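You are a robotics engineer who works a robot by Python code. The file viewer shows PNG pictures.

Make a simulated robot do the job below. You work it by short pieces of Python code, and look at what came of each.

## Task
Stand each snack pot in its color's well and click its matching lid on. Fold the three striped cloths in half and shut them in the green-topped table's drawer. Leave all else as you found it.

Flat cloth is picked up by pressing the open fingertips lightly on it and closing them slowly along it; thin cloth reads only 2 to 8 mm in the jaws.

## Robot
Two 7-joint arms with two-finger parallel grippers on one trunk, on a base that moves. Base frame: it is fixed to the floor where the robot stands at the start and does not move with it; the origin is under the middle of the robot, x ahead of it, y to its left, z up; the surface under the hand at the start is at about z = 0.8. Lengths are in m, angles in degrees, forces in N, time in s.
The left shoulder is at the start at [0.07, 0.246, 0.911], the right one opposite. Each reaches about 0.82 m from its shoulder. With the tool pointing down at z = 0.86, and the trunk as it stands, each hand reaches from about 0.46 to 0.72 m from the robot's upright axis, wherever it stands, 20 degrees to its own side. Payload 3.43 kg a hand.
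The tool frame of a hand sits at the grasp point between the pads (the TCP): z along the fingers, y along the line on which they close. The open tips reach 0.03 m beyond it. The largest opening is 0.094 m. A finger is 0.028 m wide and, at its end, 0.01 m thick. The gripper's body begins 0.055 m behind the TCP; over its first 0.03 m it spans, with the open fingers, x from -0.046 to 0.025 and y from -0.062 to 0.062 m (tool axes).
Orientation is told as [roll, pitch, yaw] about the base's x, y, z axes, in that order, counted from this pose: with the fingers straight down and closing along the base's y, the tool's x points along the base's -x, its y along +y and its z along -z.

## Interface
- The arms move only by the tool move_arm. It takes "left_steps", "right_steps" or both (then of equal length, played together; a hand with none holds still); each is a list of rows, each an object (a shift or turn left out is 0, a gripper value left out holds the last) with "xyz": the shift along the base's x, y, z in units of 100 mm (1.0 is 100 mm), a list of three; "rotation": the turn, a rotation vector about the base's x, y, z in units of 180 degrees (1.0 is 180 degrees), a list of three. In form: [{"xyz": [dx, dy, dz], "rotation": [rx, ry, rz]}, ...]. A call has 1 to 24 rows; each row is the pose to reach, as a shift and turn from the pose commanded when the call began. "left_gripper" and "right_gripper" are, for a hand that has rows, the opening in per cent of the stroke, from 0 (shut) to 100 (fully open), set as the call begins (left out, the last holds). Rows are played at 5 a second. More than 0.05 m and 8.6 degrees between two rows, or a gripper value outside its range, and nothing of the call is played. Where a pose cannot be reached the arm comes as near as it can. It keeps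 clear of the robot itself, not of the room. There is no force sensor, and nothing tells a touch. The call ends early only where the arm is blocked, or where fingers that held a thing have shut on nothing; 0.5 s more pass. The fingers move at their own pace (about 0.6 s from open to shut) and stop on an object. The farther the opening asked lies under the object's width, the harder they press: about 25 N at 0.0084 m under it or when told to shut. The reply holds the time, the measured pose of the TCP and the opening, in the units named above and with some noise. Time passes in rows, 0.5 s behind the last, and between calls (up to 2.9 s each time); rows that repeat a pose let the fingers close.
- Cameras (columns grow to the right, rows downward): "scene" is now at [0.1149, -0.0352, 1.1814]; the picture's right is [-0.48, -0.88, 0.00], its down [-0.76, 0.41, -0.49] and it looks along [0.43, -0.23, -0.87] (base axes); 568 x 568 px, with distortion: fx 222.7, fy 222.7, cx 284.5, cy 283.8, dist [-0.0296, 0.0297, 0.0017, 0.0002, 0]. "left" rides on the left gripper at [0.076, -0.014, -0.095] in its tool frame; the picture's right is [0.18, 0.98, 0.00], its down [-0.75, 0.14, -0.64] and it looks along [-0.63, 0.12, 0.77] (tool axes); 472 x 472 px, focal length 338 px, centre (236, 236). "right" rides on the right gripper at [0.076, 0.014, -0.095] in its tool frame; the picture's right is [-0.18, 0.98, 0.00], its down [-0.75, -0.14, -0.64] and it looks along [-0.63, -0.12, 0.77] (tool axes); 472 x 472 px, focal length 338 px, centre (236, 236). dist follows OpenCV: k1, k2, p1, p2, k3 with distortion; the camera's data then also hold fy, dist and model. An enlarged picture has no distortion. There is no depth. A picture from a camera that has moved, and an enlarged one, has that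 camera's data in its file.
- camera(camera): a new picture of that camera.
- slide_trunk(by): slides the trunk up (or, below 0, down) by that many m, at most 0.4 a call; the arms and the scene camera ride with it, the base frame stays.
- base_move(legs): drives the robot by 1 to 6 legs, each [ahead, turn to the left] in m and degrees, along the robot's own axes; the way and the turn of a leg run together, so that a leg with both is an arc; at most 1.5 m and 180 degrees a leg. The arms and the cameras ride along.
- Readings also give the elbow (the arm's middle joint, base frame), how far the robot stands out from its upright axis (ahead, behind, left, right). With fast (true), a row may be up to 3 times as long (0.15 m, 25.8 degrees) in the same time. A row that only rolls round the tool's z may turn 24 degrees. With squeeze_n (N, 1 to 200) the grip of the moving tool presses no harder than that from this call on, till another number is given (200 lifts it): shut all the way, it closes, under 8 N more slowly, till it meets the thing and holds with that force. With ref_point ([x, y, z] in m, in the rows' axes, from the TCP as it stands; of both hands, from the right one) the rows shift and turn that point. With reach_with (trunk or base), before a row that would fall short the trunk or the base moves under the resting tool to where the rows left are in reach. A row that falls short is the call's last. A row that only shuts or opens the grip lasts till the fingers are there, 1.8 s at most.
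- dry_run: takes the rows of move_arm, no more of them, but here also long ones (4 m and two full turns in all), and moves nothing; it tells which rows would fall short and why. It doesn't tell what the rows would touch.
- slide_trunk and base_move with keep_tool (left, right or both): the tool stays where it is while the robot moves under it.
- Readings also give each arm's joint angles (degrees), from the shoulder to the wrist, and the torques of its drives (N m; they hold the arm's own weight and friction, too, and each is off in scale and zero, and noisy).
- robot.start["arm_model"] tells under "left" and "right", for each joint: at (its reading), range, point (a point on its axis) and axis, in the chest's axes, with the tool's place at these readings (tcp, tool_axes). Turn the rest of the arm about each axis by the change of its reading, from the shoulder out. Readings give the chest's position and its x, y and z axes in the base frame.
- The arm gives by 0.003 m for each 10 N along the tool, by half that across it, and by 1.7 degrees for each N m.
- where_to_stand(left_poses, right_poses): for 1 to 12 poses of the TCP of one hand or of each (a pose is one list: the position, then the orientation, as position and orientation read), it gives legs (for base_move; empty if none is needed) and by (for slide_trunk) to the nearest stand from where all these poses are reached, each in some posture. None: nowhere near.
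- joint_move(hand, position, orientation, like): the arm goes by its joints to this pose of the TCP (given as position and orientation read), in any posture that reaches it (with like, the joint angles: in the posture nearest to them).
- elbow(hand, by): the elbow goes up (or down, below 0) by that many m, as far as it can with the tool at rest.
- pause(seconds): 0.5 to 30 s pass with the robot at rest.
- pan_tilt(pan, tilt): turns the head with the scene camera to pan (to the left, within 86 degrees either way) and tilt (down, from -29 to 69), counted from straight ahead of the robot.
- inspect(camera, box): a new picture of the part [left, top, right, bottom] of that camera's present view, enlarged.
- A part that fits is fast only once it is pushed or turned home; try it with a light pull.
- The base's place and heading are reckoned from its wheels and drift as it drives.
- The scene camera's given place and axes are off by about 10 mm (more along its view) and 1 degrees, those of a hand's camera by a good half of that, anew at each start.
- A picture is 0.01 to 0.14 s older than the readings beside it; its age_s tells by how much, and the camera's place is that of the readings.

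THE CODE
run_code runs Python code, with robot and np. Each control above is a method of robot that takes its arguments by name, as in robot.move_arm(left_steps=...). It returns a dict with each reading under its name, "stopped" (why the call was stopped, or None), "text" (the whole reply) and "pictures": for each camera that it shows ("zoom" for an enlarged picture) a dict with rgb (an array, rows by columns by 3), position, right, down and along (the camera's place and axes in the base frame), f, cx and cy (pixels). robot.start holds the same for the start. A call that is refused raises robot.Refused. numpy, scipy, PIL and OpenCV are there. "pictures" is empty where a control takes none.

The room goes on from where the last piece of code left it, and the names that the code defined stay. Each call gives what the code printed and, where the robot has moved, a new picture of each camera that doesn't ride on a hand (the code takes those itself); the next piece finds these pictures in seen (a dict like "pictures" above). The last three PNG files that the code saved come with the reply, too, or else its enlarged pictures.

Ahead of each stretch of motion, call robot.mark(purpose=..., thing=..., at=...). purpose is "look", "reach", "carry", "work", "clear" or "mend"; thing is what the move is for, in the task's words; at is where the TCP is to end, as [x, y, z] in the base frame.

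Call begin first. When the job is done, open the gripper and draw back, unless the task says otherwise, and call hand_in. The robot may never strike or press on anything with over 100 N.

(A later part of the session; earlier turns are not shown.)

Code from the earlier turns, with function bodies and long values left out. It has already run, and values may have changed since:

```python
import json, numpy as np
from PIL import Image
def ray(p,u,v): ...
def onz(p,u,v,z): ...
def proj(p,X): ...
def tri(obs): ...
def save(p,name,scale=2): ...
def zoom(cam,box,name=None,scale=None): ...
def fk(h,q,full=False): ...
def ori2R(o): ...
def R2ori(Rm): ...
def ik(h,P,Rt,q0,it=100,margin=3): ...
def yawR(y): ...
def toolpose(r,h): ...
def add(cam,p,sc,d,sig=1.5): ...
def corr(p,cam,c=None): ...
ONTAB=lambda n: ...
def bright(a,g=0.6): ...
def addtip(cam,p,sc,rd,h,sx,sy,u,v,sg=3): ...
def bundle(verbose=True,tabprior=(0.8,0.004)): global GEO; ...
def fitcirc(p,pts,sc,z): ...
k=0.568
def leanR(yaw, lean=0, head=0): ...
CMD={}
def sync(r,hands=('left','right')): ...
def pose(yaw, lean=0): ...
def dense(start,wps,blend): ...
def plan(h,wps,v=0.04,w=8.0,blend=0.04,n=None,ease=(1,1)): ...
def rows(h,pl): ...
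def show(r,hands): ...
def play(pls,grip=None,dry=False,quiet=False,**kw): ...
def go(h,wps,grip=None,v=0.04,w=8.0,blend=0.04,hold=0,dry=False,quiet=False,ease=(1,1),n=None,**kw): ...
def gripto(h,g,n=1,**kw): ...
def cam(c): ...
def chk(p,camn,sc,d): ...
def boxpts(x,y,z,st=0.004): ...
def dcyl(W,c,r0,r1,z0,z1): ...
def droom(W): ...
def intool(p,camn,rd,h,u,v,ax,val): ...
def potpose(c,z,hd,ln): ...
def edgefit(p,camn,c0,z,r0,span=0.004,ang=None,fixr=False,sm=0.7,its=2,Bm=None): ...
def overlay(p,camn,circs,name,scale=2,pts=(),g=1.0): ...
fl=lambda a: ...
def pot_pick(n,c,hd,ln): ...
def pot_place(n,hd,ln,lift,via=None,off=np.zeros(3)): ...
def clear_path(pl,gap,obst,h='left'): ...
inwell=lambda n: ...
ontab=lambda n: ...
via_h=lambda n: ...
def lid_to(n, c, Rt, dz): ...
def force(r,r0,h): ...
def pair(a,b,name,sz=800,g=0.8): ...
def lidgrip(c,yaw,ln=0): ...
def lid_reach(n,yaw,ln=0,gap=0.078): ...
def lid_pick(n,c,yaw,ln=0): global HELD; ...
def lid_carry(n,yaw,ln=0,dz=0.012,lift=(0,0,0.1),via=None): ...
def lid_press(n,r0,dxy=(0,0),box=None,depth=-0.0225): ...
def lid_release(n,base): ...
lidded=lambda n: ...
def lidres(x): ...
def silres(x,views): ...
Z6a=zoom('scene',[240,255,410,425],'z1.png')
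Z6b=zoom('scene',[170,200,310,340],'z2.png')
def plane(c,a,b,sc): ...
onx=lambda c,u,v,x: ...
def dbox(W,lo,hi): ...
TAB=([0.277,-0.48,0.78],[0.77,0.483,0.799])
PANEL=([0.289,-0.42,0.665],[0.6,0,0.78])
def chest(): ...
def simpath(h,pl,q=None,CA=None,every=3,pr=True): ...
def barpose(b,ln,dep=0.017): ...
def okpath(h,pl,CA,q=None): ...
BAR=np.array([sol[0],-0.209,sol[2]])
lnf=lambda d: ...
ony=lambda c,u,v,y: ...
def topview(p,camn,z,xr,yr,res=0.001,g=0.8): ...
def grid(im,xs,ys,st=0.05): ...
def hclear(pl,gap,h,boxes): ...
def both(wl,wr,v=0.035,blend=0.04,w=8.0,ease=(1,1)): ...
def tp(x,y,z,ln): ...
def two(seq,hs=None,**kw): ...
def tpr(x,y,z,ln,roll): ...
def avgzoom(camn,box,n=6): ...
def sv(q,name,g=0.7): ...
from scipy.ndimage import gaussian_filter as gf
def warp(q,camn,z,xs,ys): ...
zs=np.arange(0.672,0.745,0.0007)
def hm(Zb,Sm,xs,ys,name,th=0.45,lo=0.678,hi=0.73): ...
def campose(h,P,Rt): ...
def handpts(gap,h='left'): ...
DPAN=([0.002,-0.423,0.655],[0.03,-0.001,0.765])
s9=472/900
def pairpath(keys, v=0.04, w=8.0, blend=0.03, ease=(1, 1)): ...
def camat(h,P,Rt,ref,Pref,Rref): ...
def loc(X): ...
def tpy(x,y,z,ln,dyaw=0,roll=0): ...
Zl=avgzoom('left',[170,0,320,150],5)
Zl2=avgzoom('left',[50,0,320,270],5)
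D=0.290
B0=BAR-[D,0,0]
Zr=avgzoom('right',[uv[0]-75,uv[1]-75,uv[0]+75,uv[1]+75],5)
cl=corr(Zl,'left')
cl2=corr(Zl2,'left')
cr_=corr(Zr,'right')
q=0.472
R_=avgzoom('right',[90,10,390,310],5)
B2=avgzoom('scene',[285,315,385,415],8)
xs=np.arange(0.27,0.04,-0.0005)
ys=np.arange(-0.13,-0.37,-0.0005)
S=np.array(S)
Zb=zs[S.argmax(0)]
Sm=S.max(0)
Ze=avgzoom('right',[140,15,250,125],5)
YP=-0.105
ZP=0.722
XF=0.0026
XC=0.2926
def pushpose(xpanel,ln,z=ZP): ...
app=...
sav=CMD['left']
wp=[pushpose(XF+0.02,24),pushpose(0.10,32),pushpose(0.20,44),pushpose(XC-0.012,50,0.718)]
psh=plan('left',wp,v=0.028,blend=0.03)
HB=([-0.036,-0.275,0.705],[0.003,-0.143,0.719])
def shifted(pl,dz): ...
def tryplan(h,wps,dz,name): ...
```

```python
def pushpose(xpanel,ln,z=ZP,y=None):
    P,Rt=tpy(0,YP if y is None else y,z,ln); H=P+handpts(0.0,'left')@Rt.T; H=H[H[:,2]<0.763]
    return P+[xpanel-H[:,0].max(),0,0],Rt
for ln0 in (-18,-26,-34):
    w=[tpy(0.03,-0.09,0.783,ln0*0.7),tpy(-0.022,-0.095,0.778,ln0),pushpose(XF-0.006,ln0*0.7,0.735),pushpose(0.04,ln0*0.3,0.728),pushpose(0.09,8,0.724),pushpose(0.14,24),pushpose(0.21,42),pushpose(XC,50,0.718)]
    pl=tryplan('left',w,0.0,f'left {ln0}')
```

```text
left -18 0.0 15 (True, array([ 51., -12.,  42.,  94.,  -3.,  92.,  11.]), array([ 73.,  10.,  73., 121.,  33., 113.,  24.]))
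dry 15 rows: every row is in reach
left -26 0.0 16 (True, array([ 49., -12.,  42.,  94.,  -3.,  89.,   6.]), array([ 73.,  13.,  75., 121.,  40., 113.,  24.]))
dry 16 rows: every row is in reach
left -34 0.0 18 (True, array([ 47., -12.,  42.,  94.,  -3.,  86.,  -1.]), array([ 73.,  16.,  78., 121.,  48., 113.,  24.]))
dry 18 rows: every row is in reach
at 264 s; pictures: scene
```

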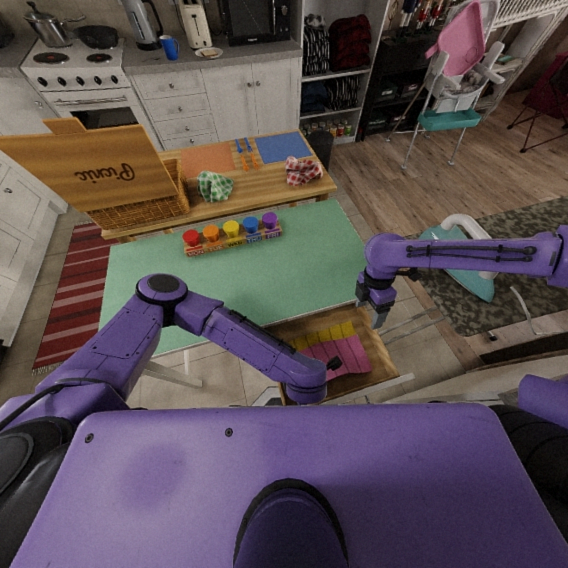

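```python
app=plan('left',[tpy(0.03,-0.09,0.785,-15),tpy(-0.028,-0.097,0.781,-21),pushpose(XF-0.008,-16,0.733)],v=0.03,blend=0.015)
sav=CMD['left']; CMD['left']=app[-1]
psh=plan('left',[pushpose(0.04,-7,0.728),pushpose(0.09,8,0.724),pushpose(0.14,23),pushpose(0.21,42),pushpose(XC-0.008,50,0.718)],v=0.028,blend=0.02,w=8.0); CMD['left']=sav
print(len(app),len(psh))
for i,(P,Rt) in enumerate(app): print((P+0.03*Rt[:,2]).round(3),hclear([(P,Rt)],0.028 if i<2 else 0.002,'left',[DPAN,HB]))
for P,Rt in psh:
    H=P+handpts(0.0,'left')@Rt.T; Hl=H[H[:,2]<0.763]; j=Hl[:,0].argmax(); print('panel at',Hl[j].round(3),hclear([(P,Rt)],0.0,'left',[TAB]))
d=play({'left':app+psh},dry=True)
```

```text
8 12
[ 0.074 -0.085  0.779] [24, 88]
[ 0.054 -0.087  0.781] [19, 82]
[ 0.034 -0.089  0.784] [19, 81]
[ 0.009 -0.093  0.783] [15, 73]
[-0.018 -0.096  0.781] [15, 67]
[-0.03  -0.1    0.761] [13, 48]
[-0.031 -0.104  0.742] [6, 32]
[-0.032 -0.105  0.733] [5, 26]
panel at [ 0.01  -0.091  0.761] [214]
panel at [ 0.037 -0.091  0.76 ] [195]
panel at [ 0.062 -0.091  0.76 ] [177]
panel at [ 0.088 -0.091  0.748] [160]
panel at [ 0.113 -0.091  0.749] [145]
panel at [ 0.141 -0.091  0.726] [129]
panel at [ 0.169 -0.091  0.727] [115]
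panel at [ 0.198 -0.091  0.729] [92]
panel at [ 0.226 -0.091  0.729] [68]
panel at [ 0.254 -0.091  0.728] [47]
panel at [ 0.275 -0.091  0.727] [35]
panel at [ 0.285 -0.091  0.726] [29]
dry 20 rows: every row is in reach
at 264 s; pictures: scene
```

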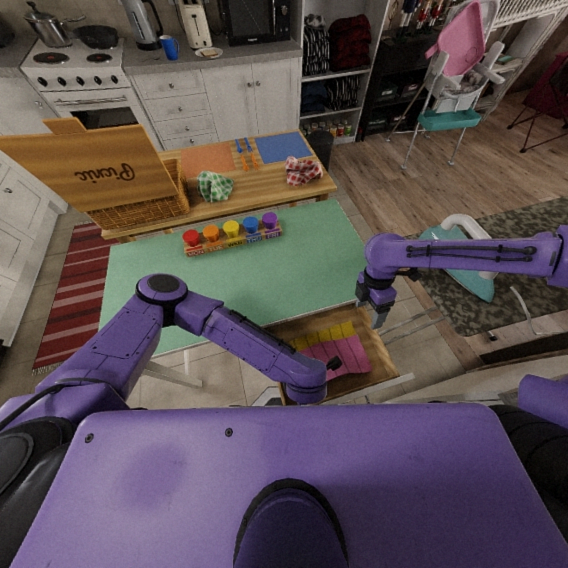

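```python
robot.mark(purpose='reach',thing='drawer',at=app[-1][0].tolist())
r9=play({'left':app},{'left':0})
robot.mark(purpose='work',thing='drawer',at=psh[-1][0].tolist())
r10=play({'left':psh})
La=cam('left'); Ra=cam('right'); pair(La,Ra,'a.png',900,0.7)
Zd=zoom('scene',[250,270,400,420],'z.png'); cZd=corr(Zd,'scene')
```

```text
left pos [-0.0242, -0.1054, 0.762] ori [15.9, -0.1, 89.9] gap 0.0 err mm [-0.2 -0.4  0.2] q [48.6, 3.3, 68.0, 109.9, 28.8, 90.0, 13.2]
left pos [0.25, -0.1058, 0.7392] ori [-49.8, 0.0, 89.8] gap 0.0 err mm [-4.5 -0.8  1.9] q [73.4, -10.9, 42.0, 94.5, -2.5, 109.7, 23.7]
at 269 s; pictures: scene, a.png, z.png
```

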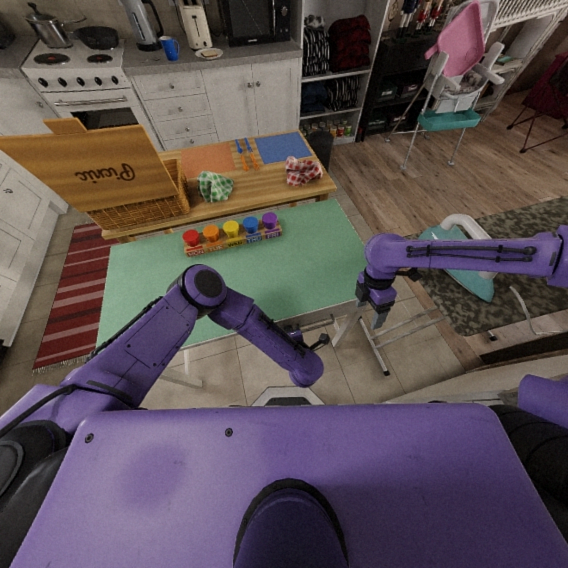

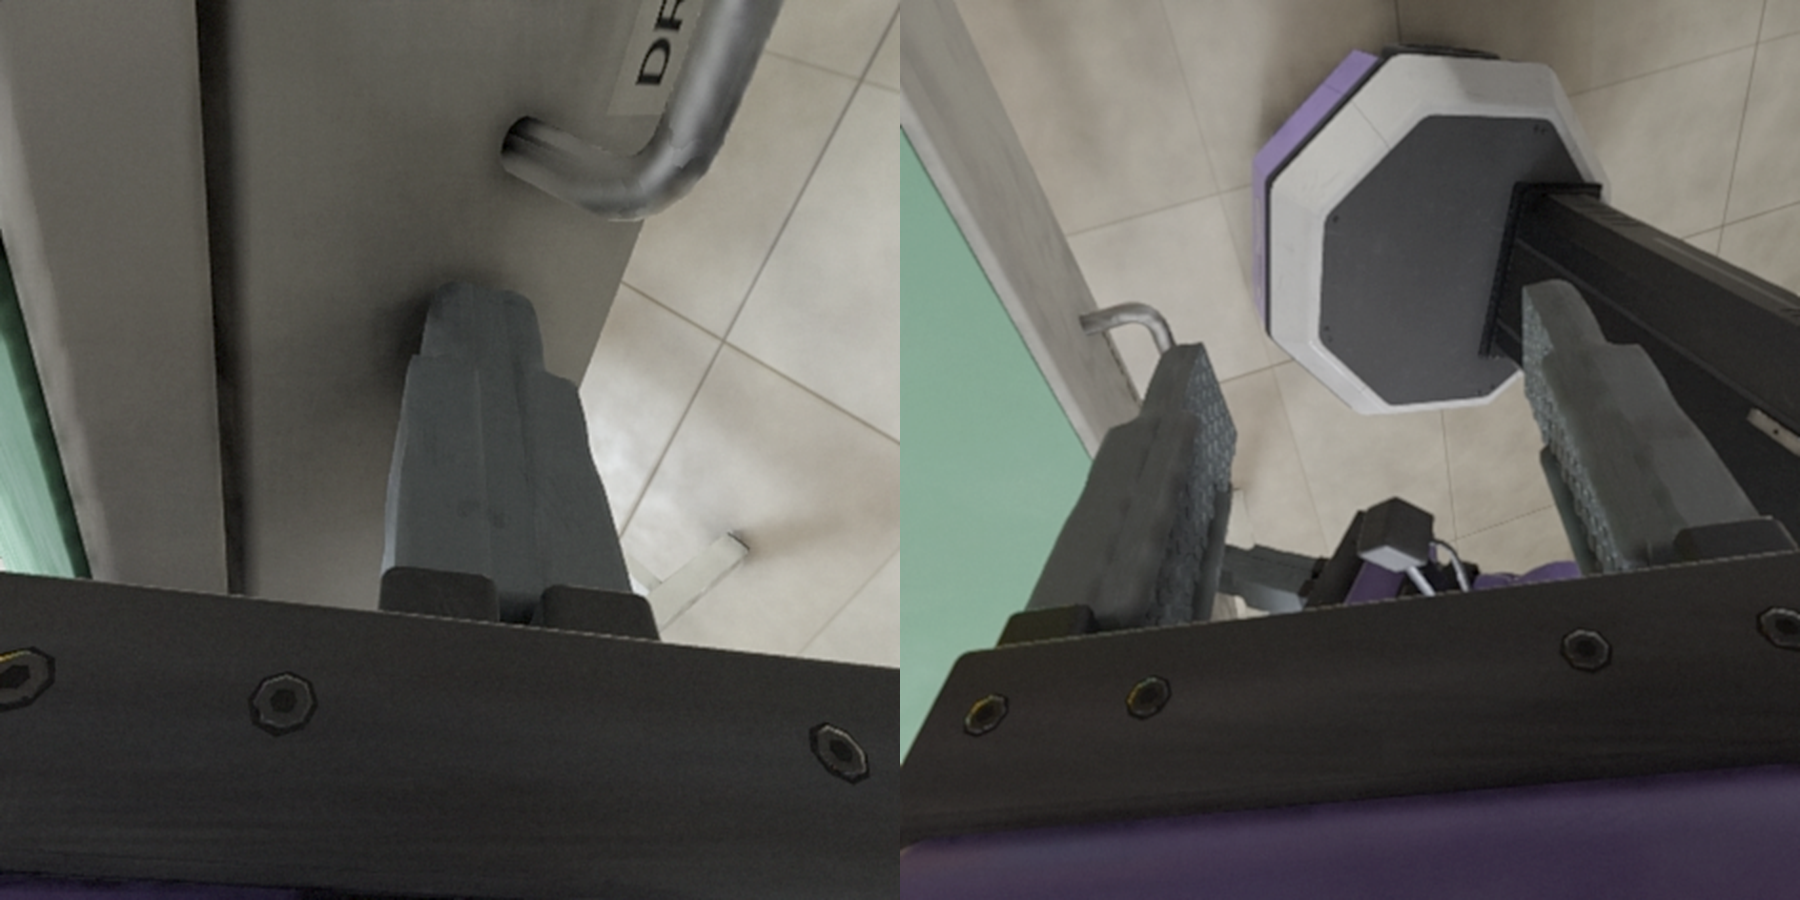

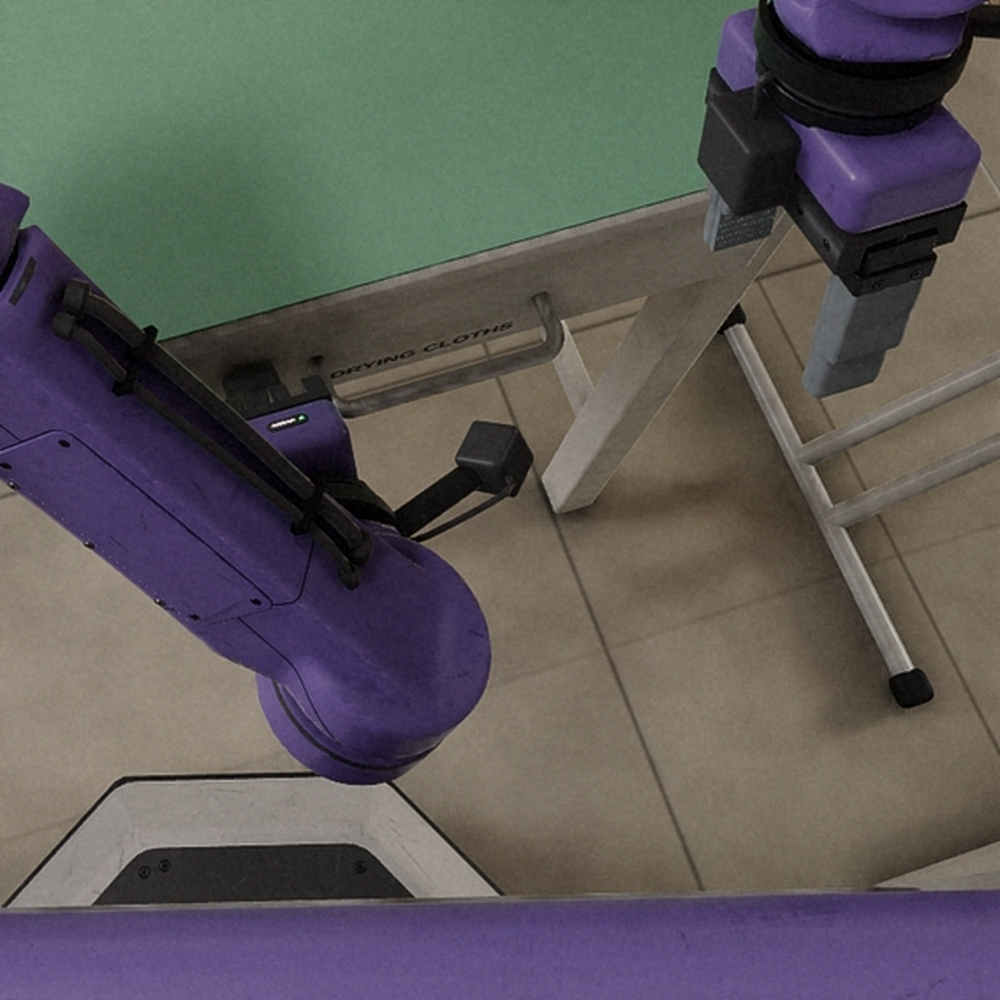

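```python
cLa=corr(La,'left')
print('bar scene',onz(cZd,400*k,394*k,0.7122),onz(cZd,500*k,366*k,0.7122),'left cam',onz(cLa,735*s9,30*s9,0.7122),onz(cLa,705*s9,100*s9,0.7122),'closed',BAR)
print('post foot',onz(cLa,515*s9,147*s9,0.7122),onz(cZd,541*k,299*k,0.7122))
print('table edge',onz(cZd,300*k,301*k,0.7988),onz(cZd,650*k,205*k,0.7988))
```

```text
bar scene [ 0.2465 -0.182   0.7122] [ 0.2459 -0.2387  0.7122] left cam [ 0.2469 -0.1685  0.7122] [ 0.2472 -0.1598  0.7122] closed [ 0.2601 -0.209   0.7122]
post foot [ 0.2811 -0.1422  0.7122] [ 0.2756 -0.2746  0.7122]
table edge [ 0.279  -0.134   0.7988] [ 0.278  -0.3191  0.7988]
at 269 s; pictures: none, as the robot has not moved
```

```python
P,Rt=CMD['left']
robot.mark(purpose='work',thing='drawer',at=(P+[0.014,0,0]).tolist())
r11=play({'left':[(P+[dx,0,0],Rt) for dx in (0.006,0.011,0.0145,0.017)]})
print('advance',np.array(r11['left_position'])-np.array(r10['left_position']),force(r11,r10,'left'))
La=cam('left'); save(La,'a.png'); cLa=corr(La,'left')
Zd=zoom('scene',[250,270,400,420],'z.png'); cZd=corr(Zd,'scene')
```

```text
left pos [0.2623, -0.1059, 0.7393] ori [-49.7, -0.1, 89.9] gap 0.0 err mm [-9.2 -0.9  2. ] q [73.8, -9.4, 42.5, 93.8, -2.1, 107.6, 23.2]
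advance [ 0.0123 -0.0001  0.0001] [7.9 0.7 2.1]
at 270 s; pictures: scene, a.png, z.png
```

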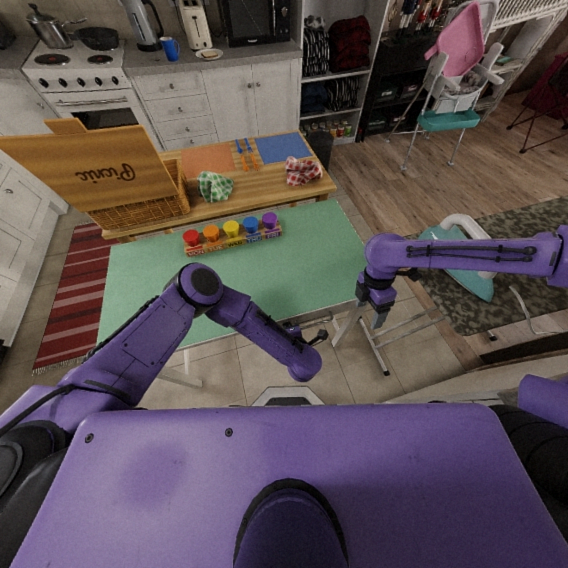

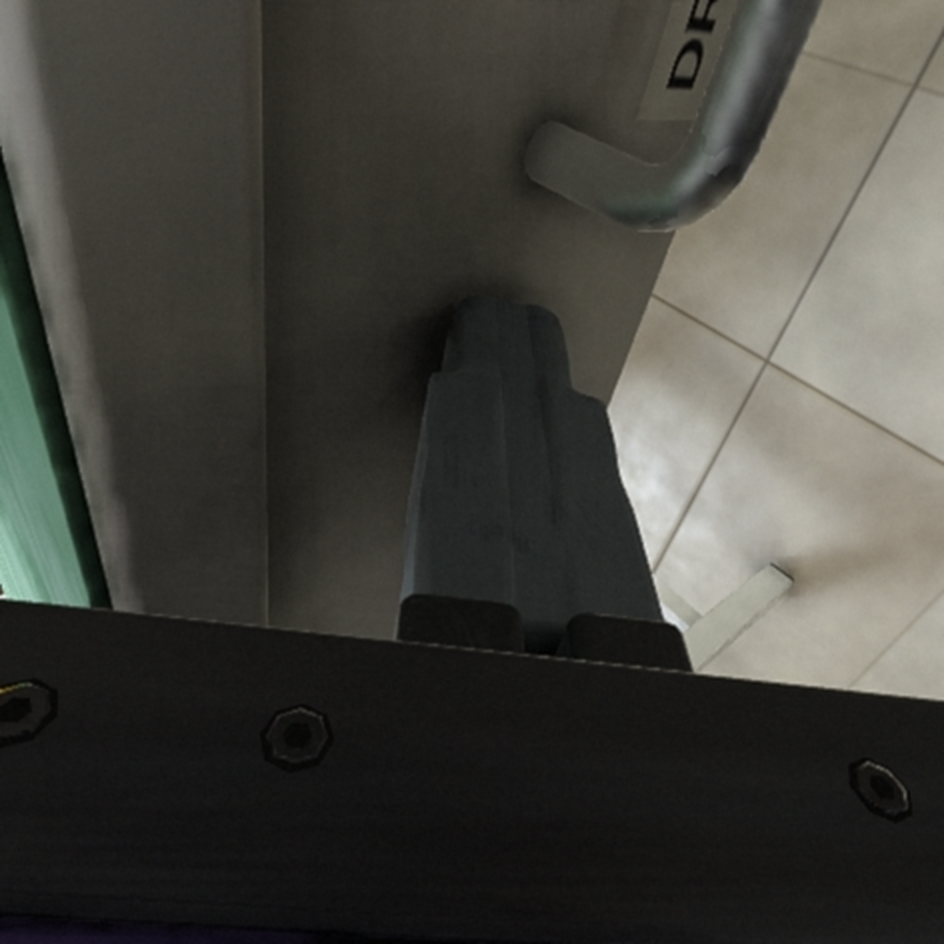

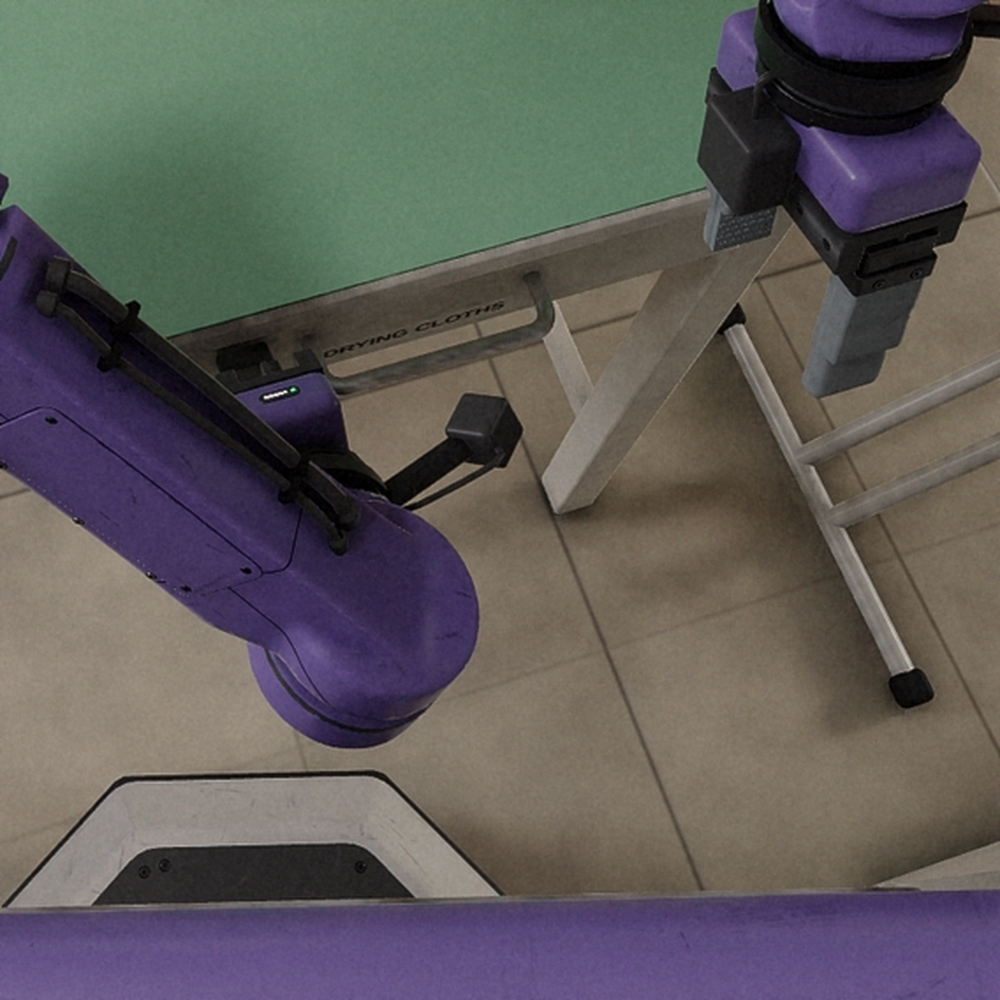

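```python
Zn=avgzoom('scene',[285,295,355,365],6); q1=dict(Zn); q1['rgb']=np.clip(Zn['rgb'],0,255).astype(np.uint8)
ims=[]
for p_ in (Z6a,Z6b,q1):
    row=[]
    for z in (0.7122,0.7988):
        im,xs_,ys_=topview(p_,'scene',z,(0.235,0.305),(-0.32,-0.15),0.0002,0.6); row.append(grid(im,xs_,ys_,0.01))
    ims.append(np.hstack(row))
Image.fromarray(np.vstack(ims)).save('a.png')
```

```text
at 270 s; pictures: a.png
```

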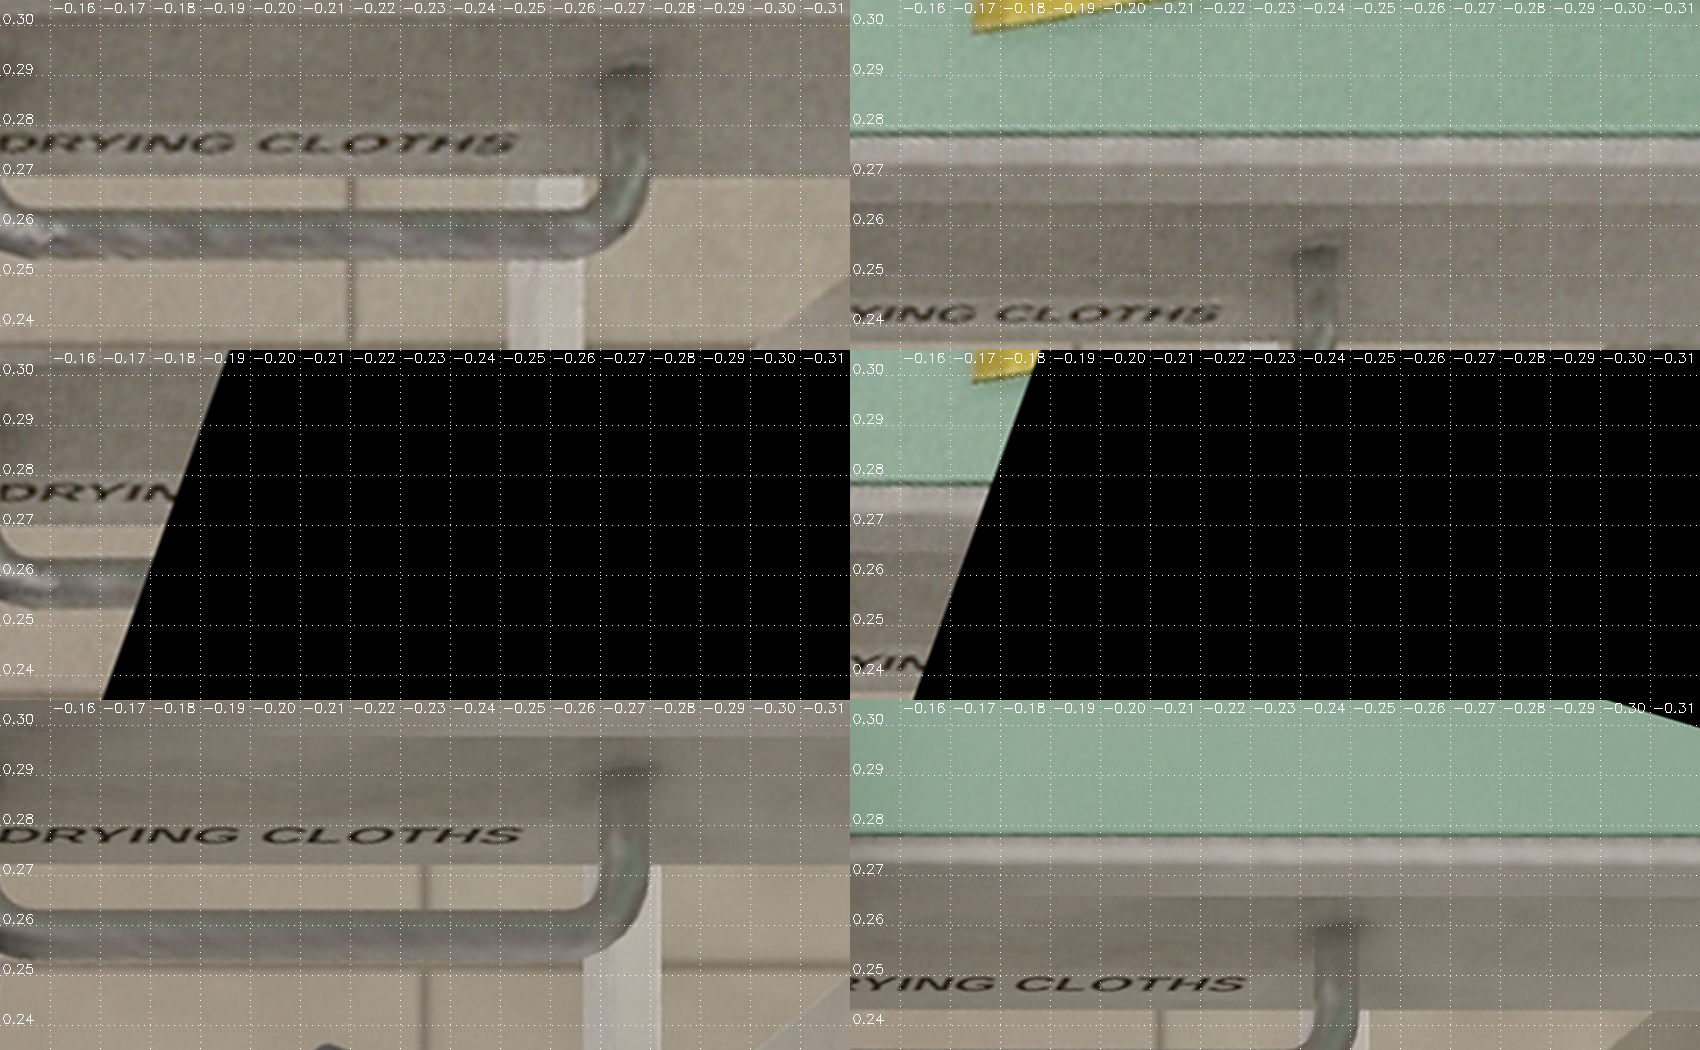

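```python
P,Rt=CMD['left']
robot.mark(purpose='clear',thing='drawer',at=[0.19,0.10,0.92])
p1=plan('left',[(P+[-0.075,0.005,0.03],Rt)],v=0.035,ease=(1,0))
sav=CMD['left']; CMD['left']=p1[-1]
p2=plan('left',[(np.array([0.175,-0.02,0.85]),leanR(88,24,0)),(np.array([0.19,0.10,0.92]),leanR(80,0,0))],v=0.04,ease=(0,1)); CMD['left']=sav
print(len(p1),len(p2),okpath('left',p1+p2,chest()),hclear(p1,0.0,'left',[TAB]),hclear(p2,0.08,'left',[TAB,PANEL,([0.253,-0.28,0.705],[0.3,-0.138,0.719])]))
d=play({'left':p1+p2},dry=True)
if 'every row is in reach' in d['text']:
    play({'left':p1},quiet=True); r12=play({'left':p2},{'left':0.08})
    Zf=avgzoom('scene',[170,185,300,275],6); sv(Zf,'a.png',0.75)
    Zd=zoom('scene',[240,270,400,420],'z.png'); save(cam('scene'),'s.png')
```

```text
3 8 (False, array([ 74., -16.,  22.,  95.,  -2.,  24., -13.]), array([145.,  32.,  58., 143., 110., 120.,  25.])) [24] [29, 47, 89]
dry 11 rows: left hand would fall short: row 8, 9, 10, 11 (row 8: joint 4 at its end (1 is at the shoulder); short by 0.007 m and 1.0 degrees; the last pose is in reach with the trunk moved by -0.25 m; with reach_with the robot looks for a place from which the rows are in reach)
at 270 s; pictures: scene
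```

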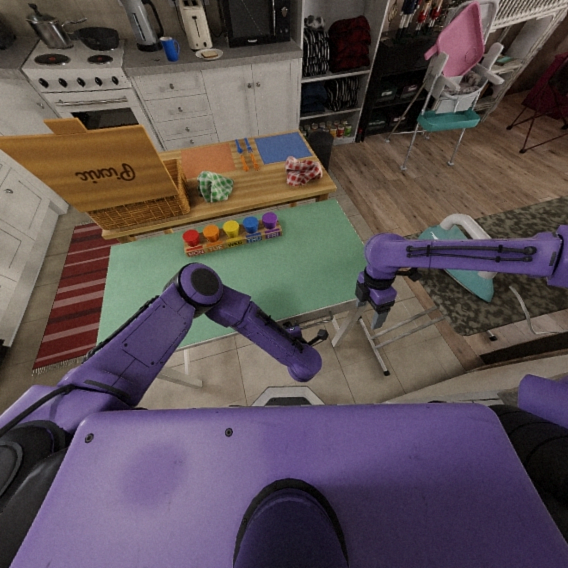

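```python
P,Rt=CMD['left']; PE=np.array([0.175,-0.065,0.885])
robot.mark(purpose='clear',thing='drawer',at=PE.tolist())
p1=plan('left',[(P+[-0.075,0.005,0.03],Rt)],v=0.035,ease=(1,0))
sav=CMD['left']; CMD['left']=p1[-1]
p2=plan('left',[(np.array([0.172,-0.085,0.83]),leanR(90,25,0)),(PE,leanR(90,0,0))],v=0.04,ease=(0,1)); CMD['left']=sav
print(len(p1),len(p2),okpath('left',p1+p2,chest()),hclear(p2,0.07,'left',[TAB,PANEL,([0.253,-0.28,0.705],[0.3,-0.138,0.719])]))
d=play({'left':p1+p2},dry=True)
if 'every row is in reach' in d['text']:
    play({'left':p1},quiet=True); r12=play({'left':p2},{'left':0.07})
    Zf=avgzoom('scene',[175,185,295,275],6); sv(Zf,'a.png',0.75)
    Zd=zoom('scene',[240,270,400,420],'z.png'); save(cam('scene'),'s.png')
```

```text
3 8 (True, array([ 74., -16.,  42.,  95.,  -2., 100.,  -1.]), array([ 80.,  24.,  78., 126.,  40., 120.,  25.])) [33, 47, 75]
dry 11 rows: every row is in reach
left pos [0.1747, -0.0658, 0.8851] ori [0.1, 0.0, 90.0] gap 0.0701 err mm [-0.3 -0.8  0.1] q [74.6, 23.9, 80.0, 125.9, 36.9, 103.1, -3.0]
at 274 s; pictures: scene, a.png, z.png, s.png
```

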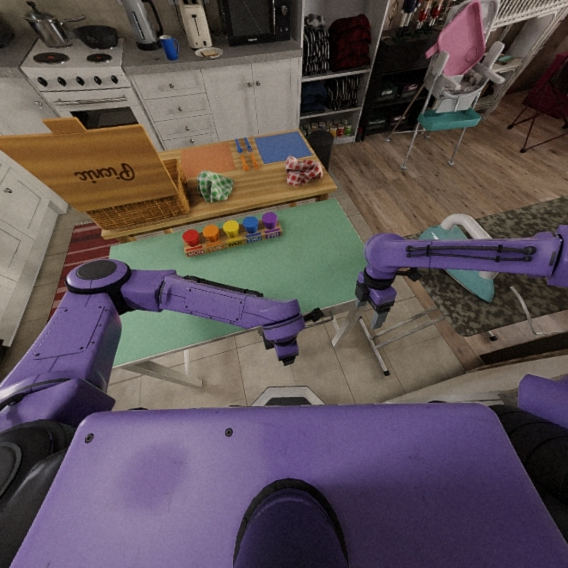

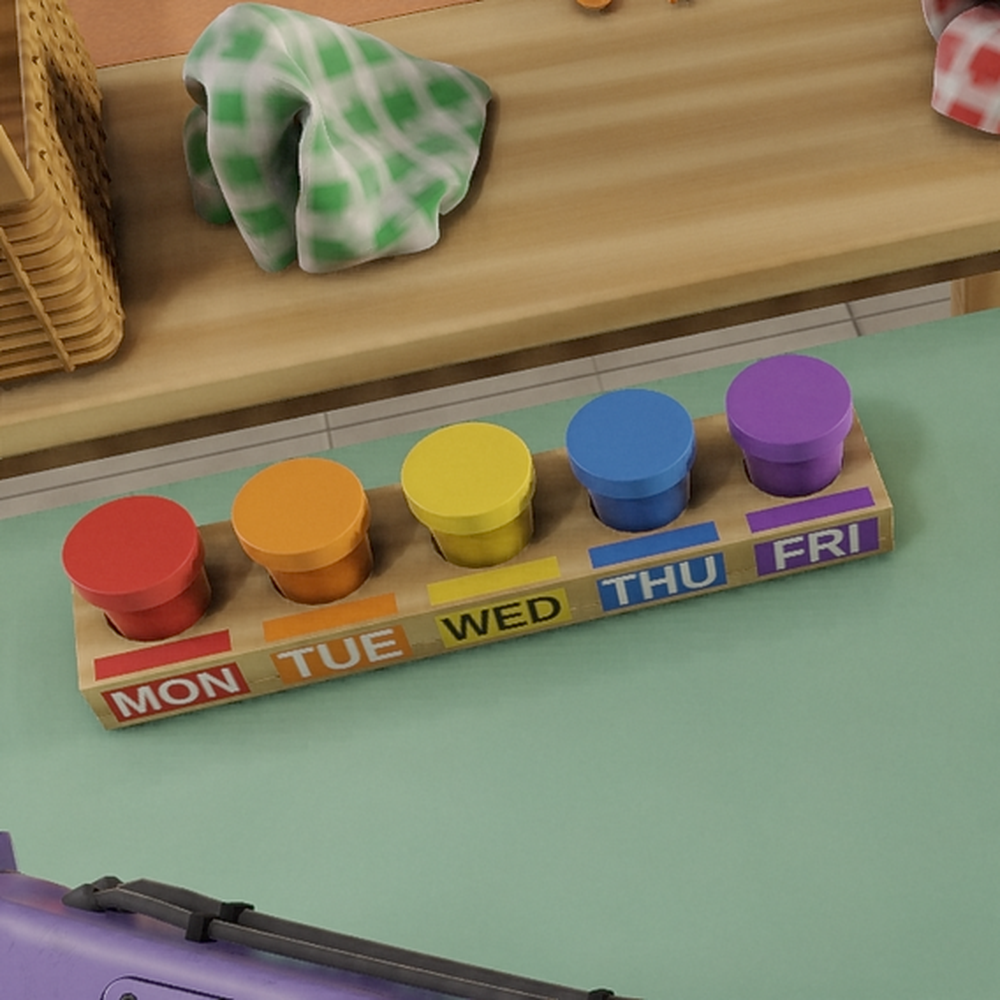

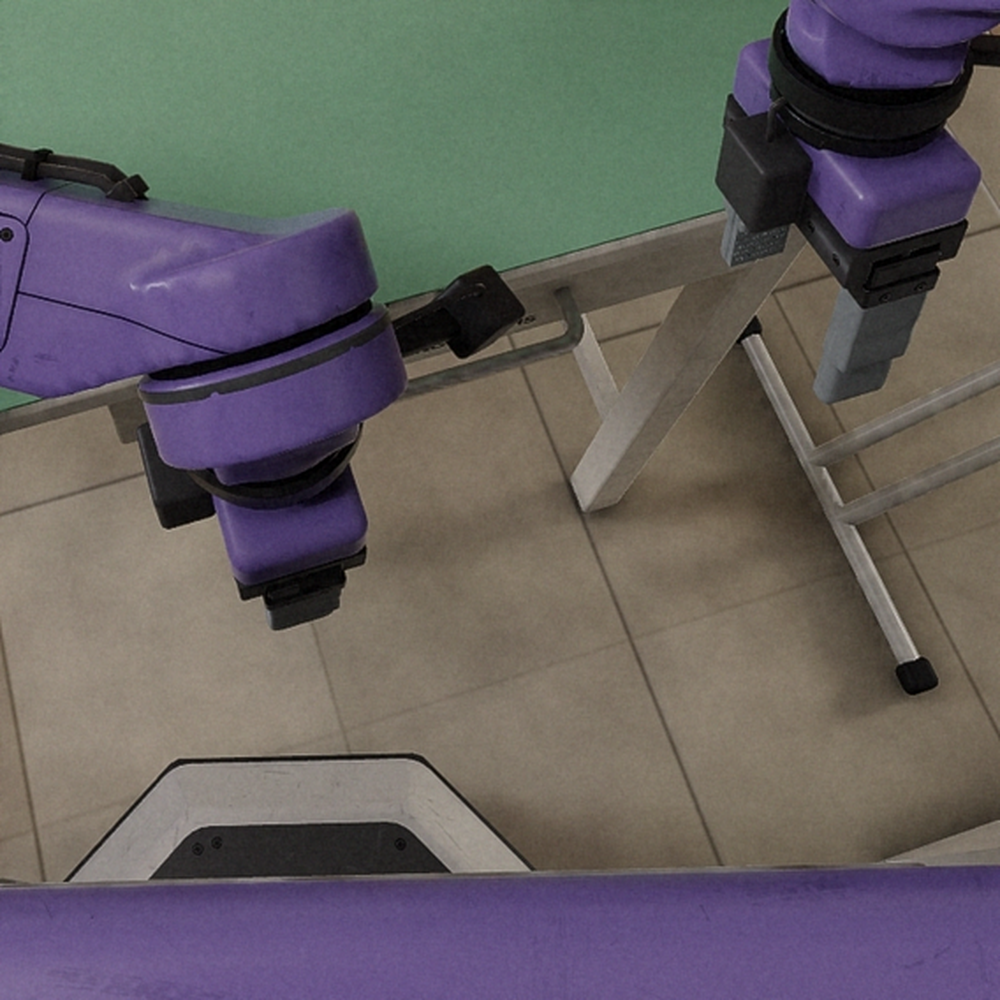

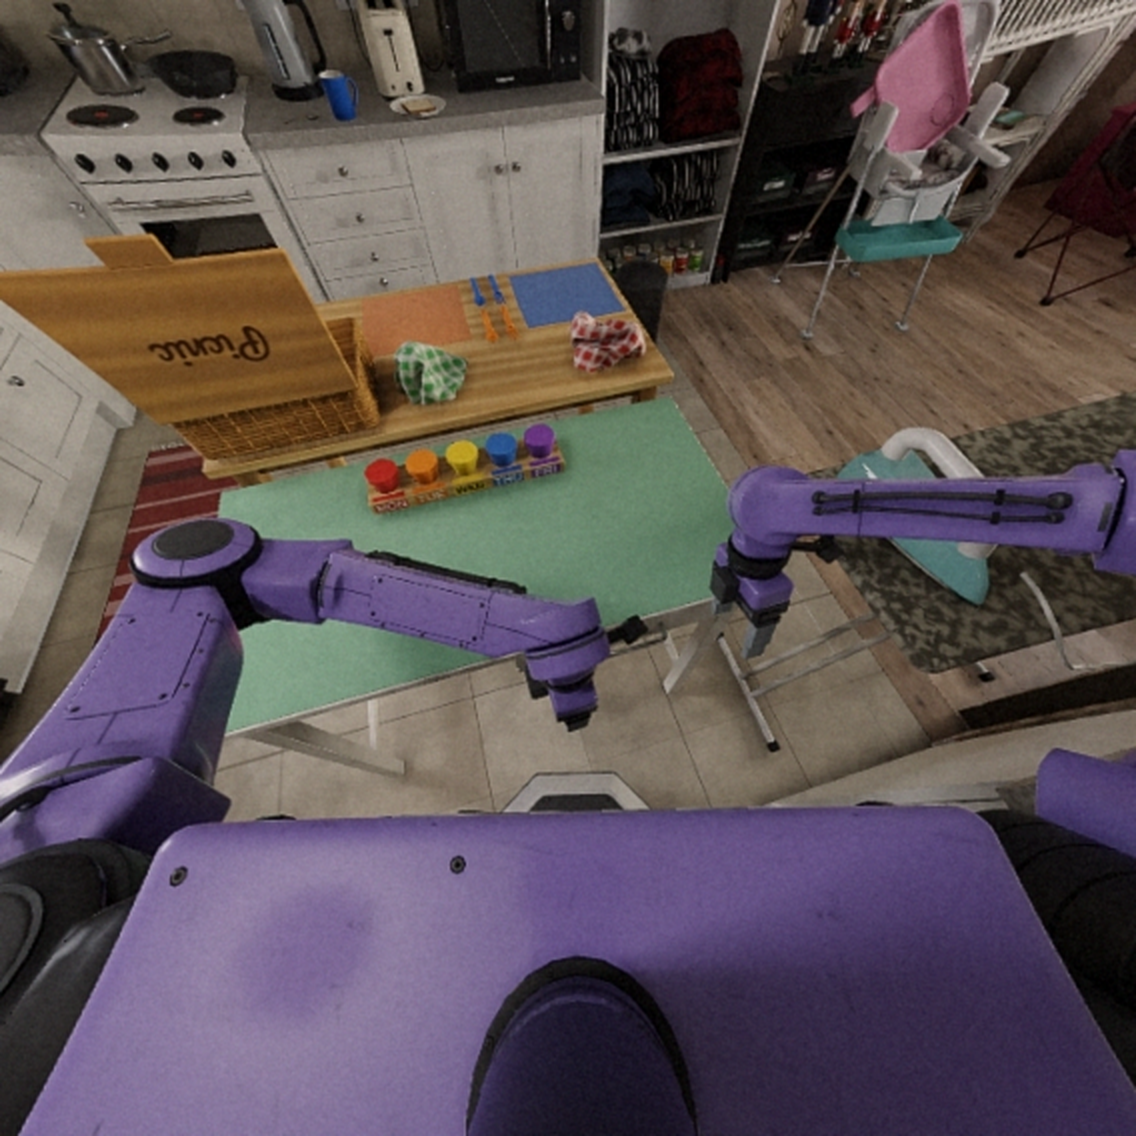

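```python
Zn=avgzoom('scene',[285,295,355,365],6); q1=dict(Zn); q1['rgb']=np.clip(Zn['rgb'],0,255).astype(np.uint8)
ims=[]
for p_ in (Z6a,q1):
    im,xs_,ys_=topview(p_,'scene',0.7122,(0.235,0.305),(-0.32,-0.15),0.0002,0.6); ims.append(grid(im,xs_,ys_,0.01))
Image.fromarray(np.vstack(ims)).save('a.png')
```

```text
at 274 s; pictures: a.png
```

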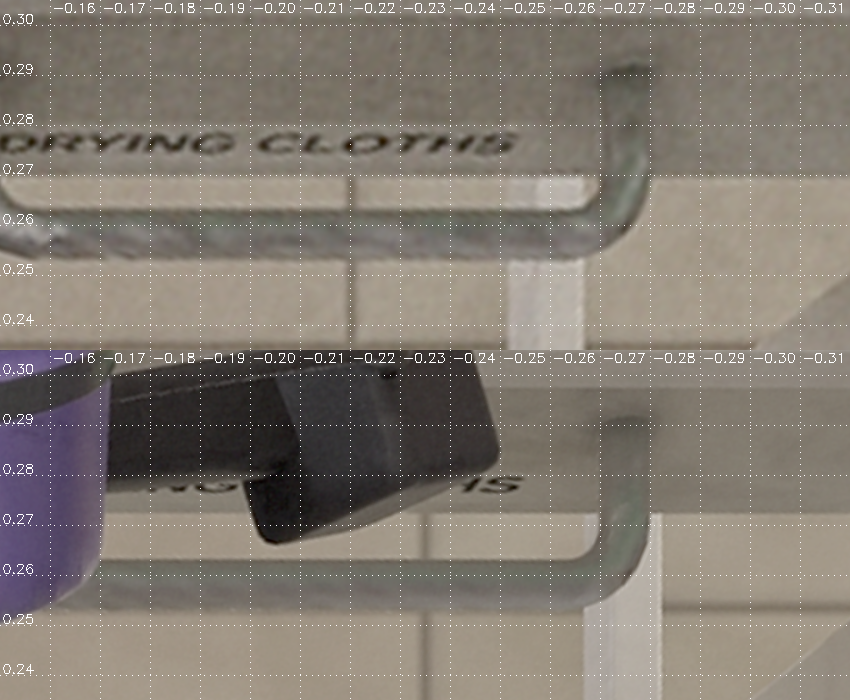

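Request:
hand_in()

```text
Handed in.
```

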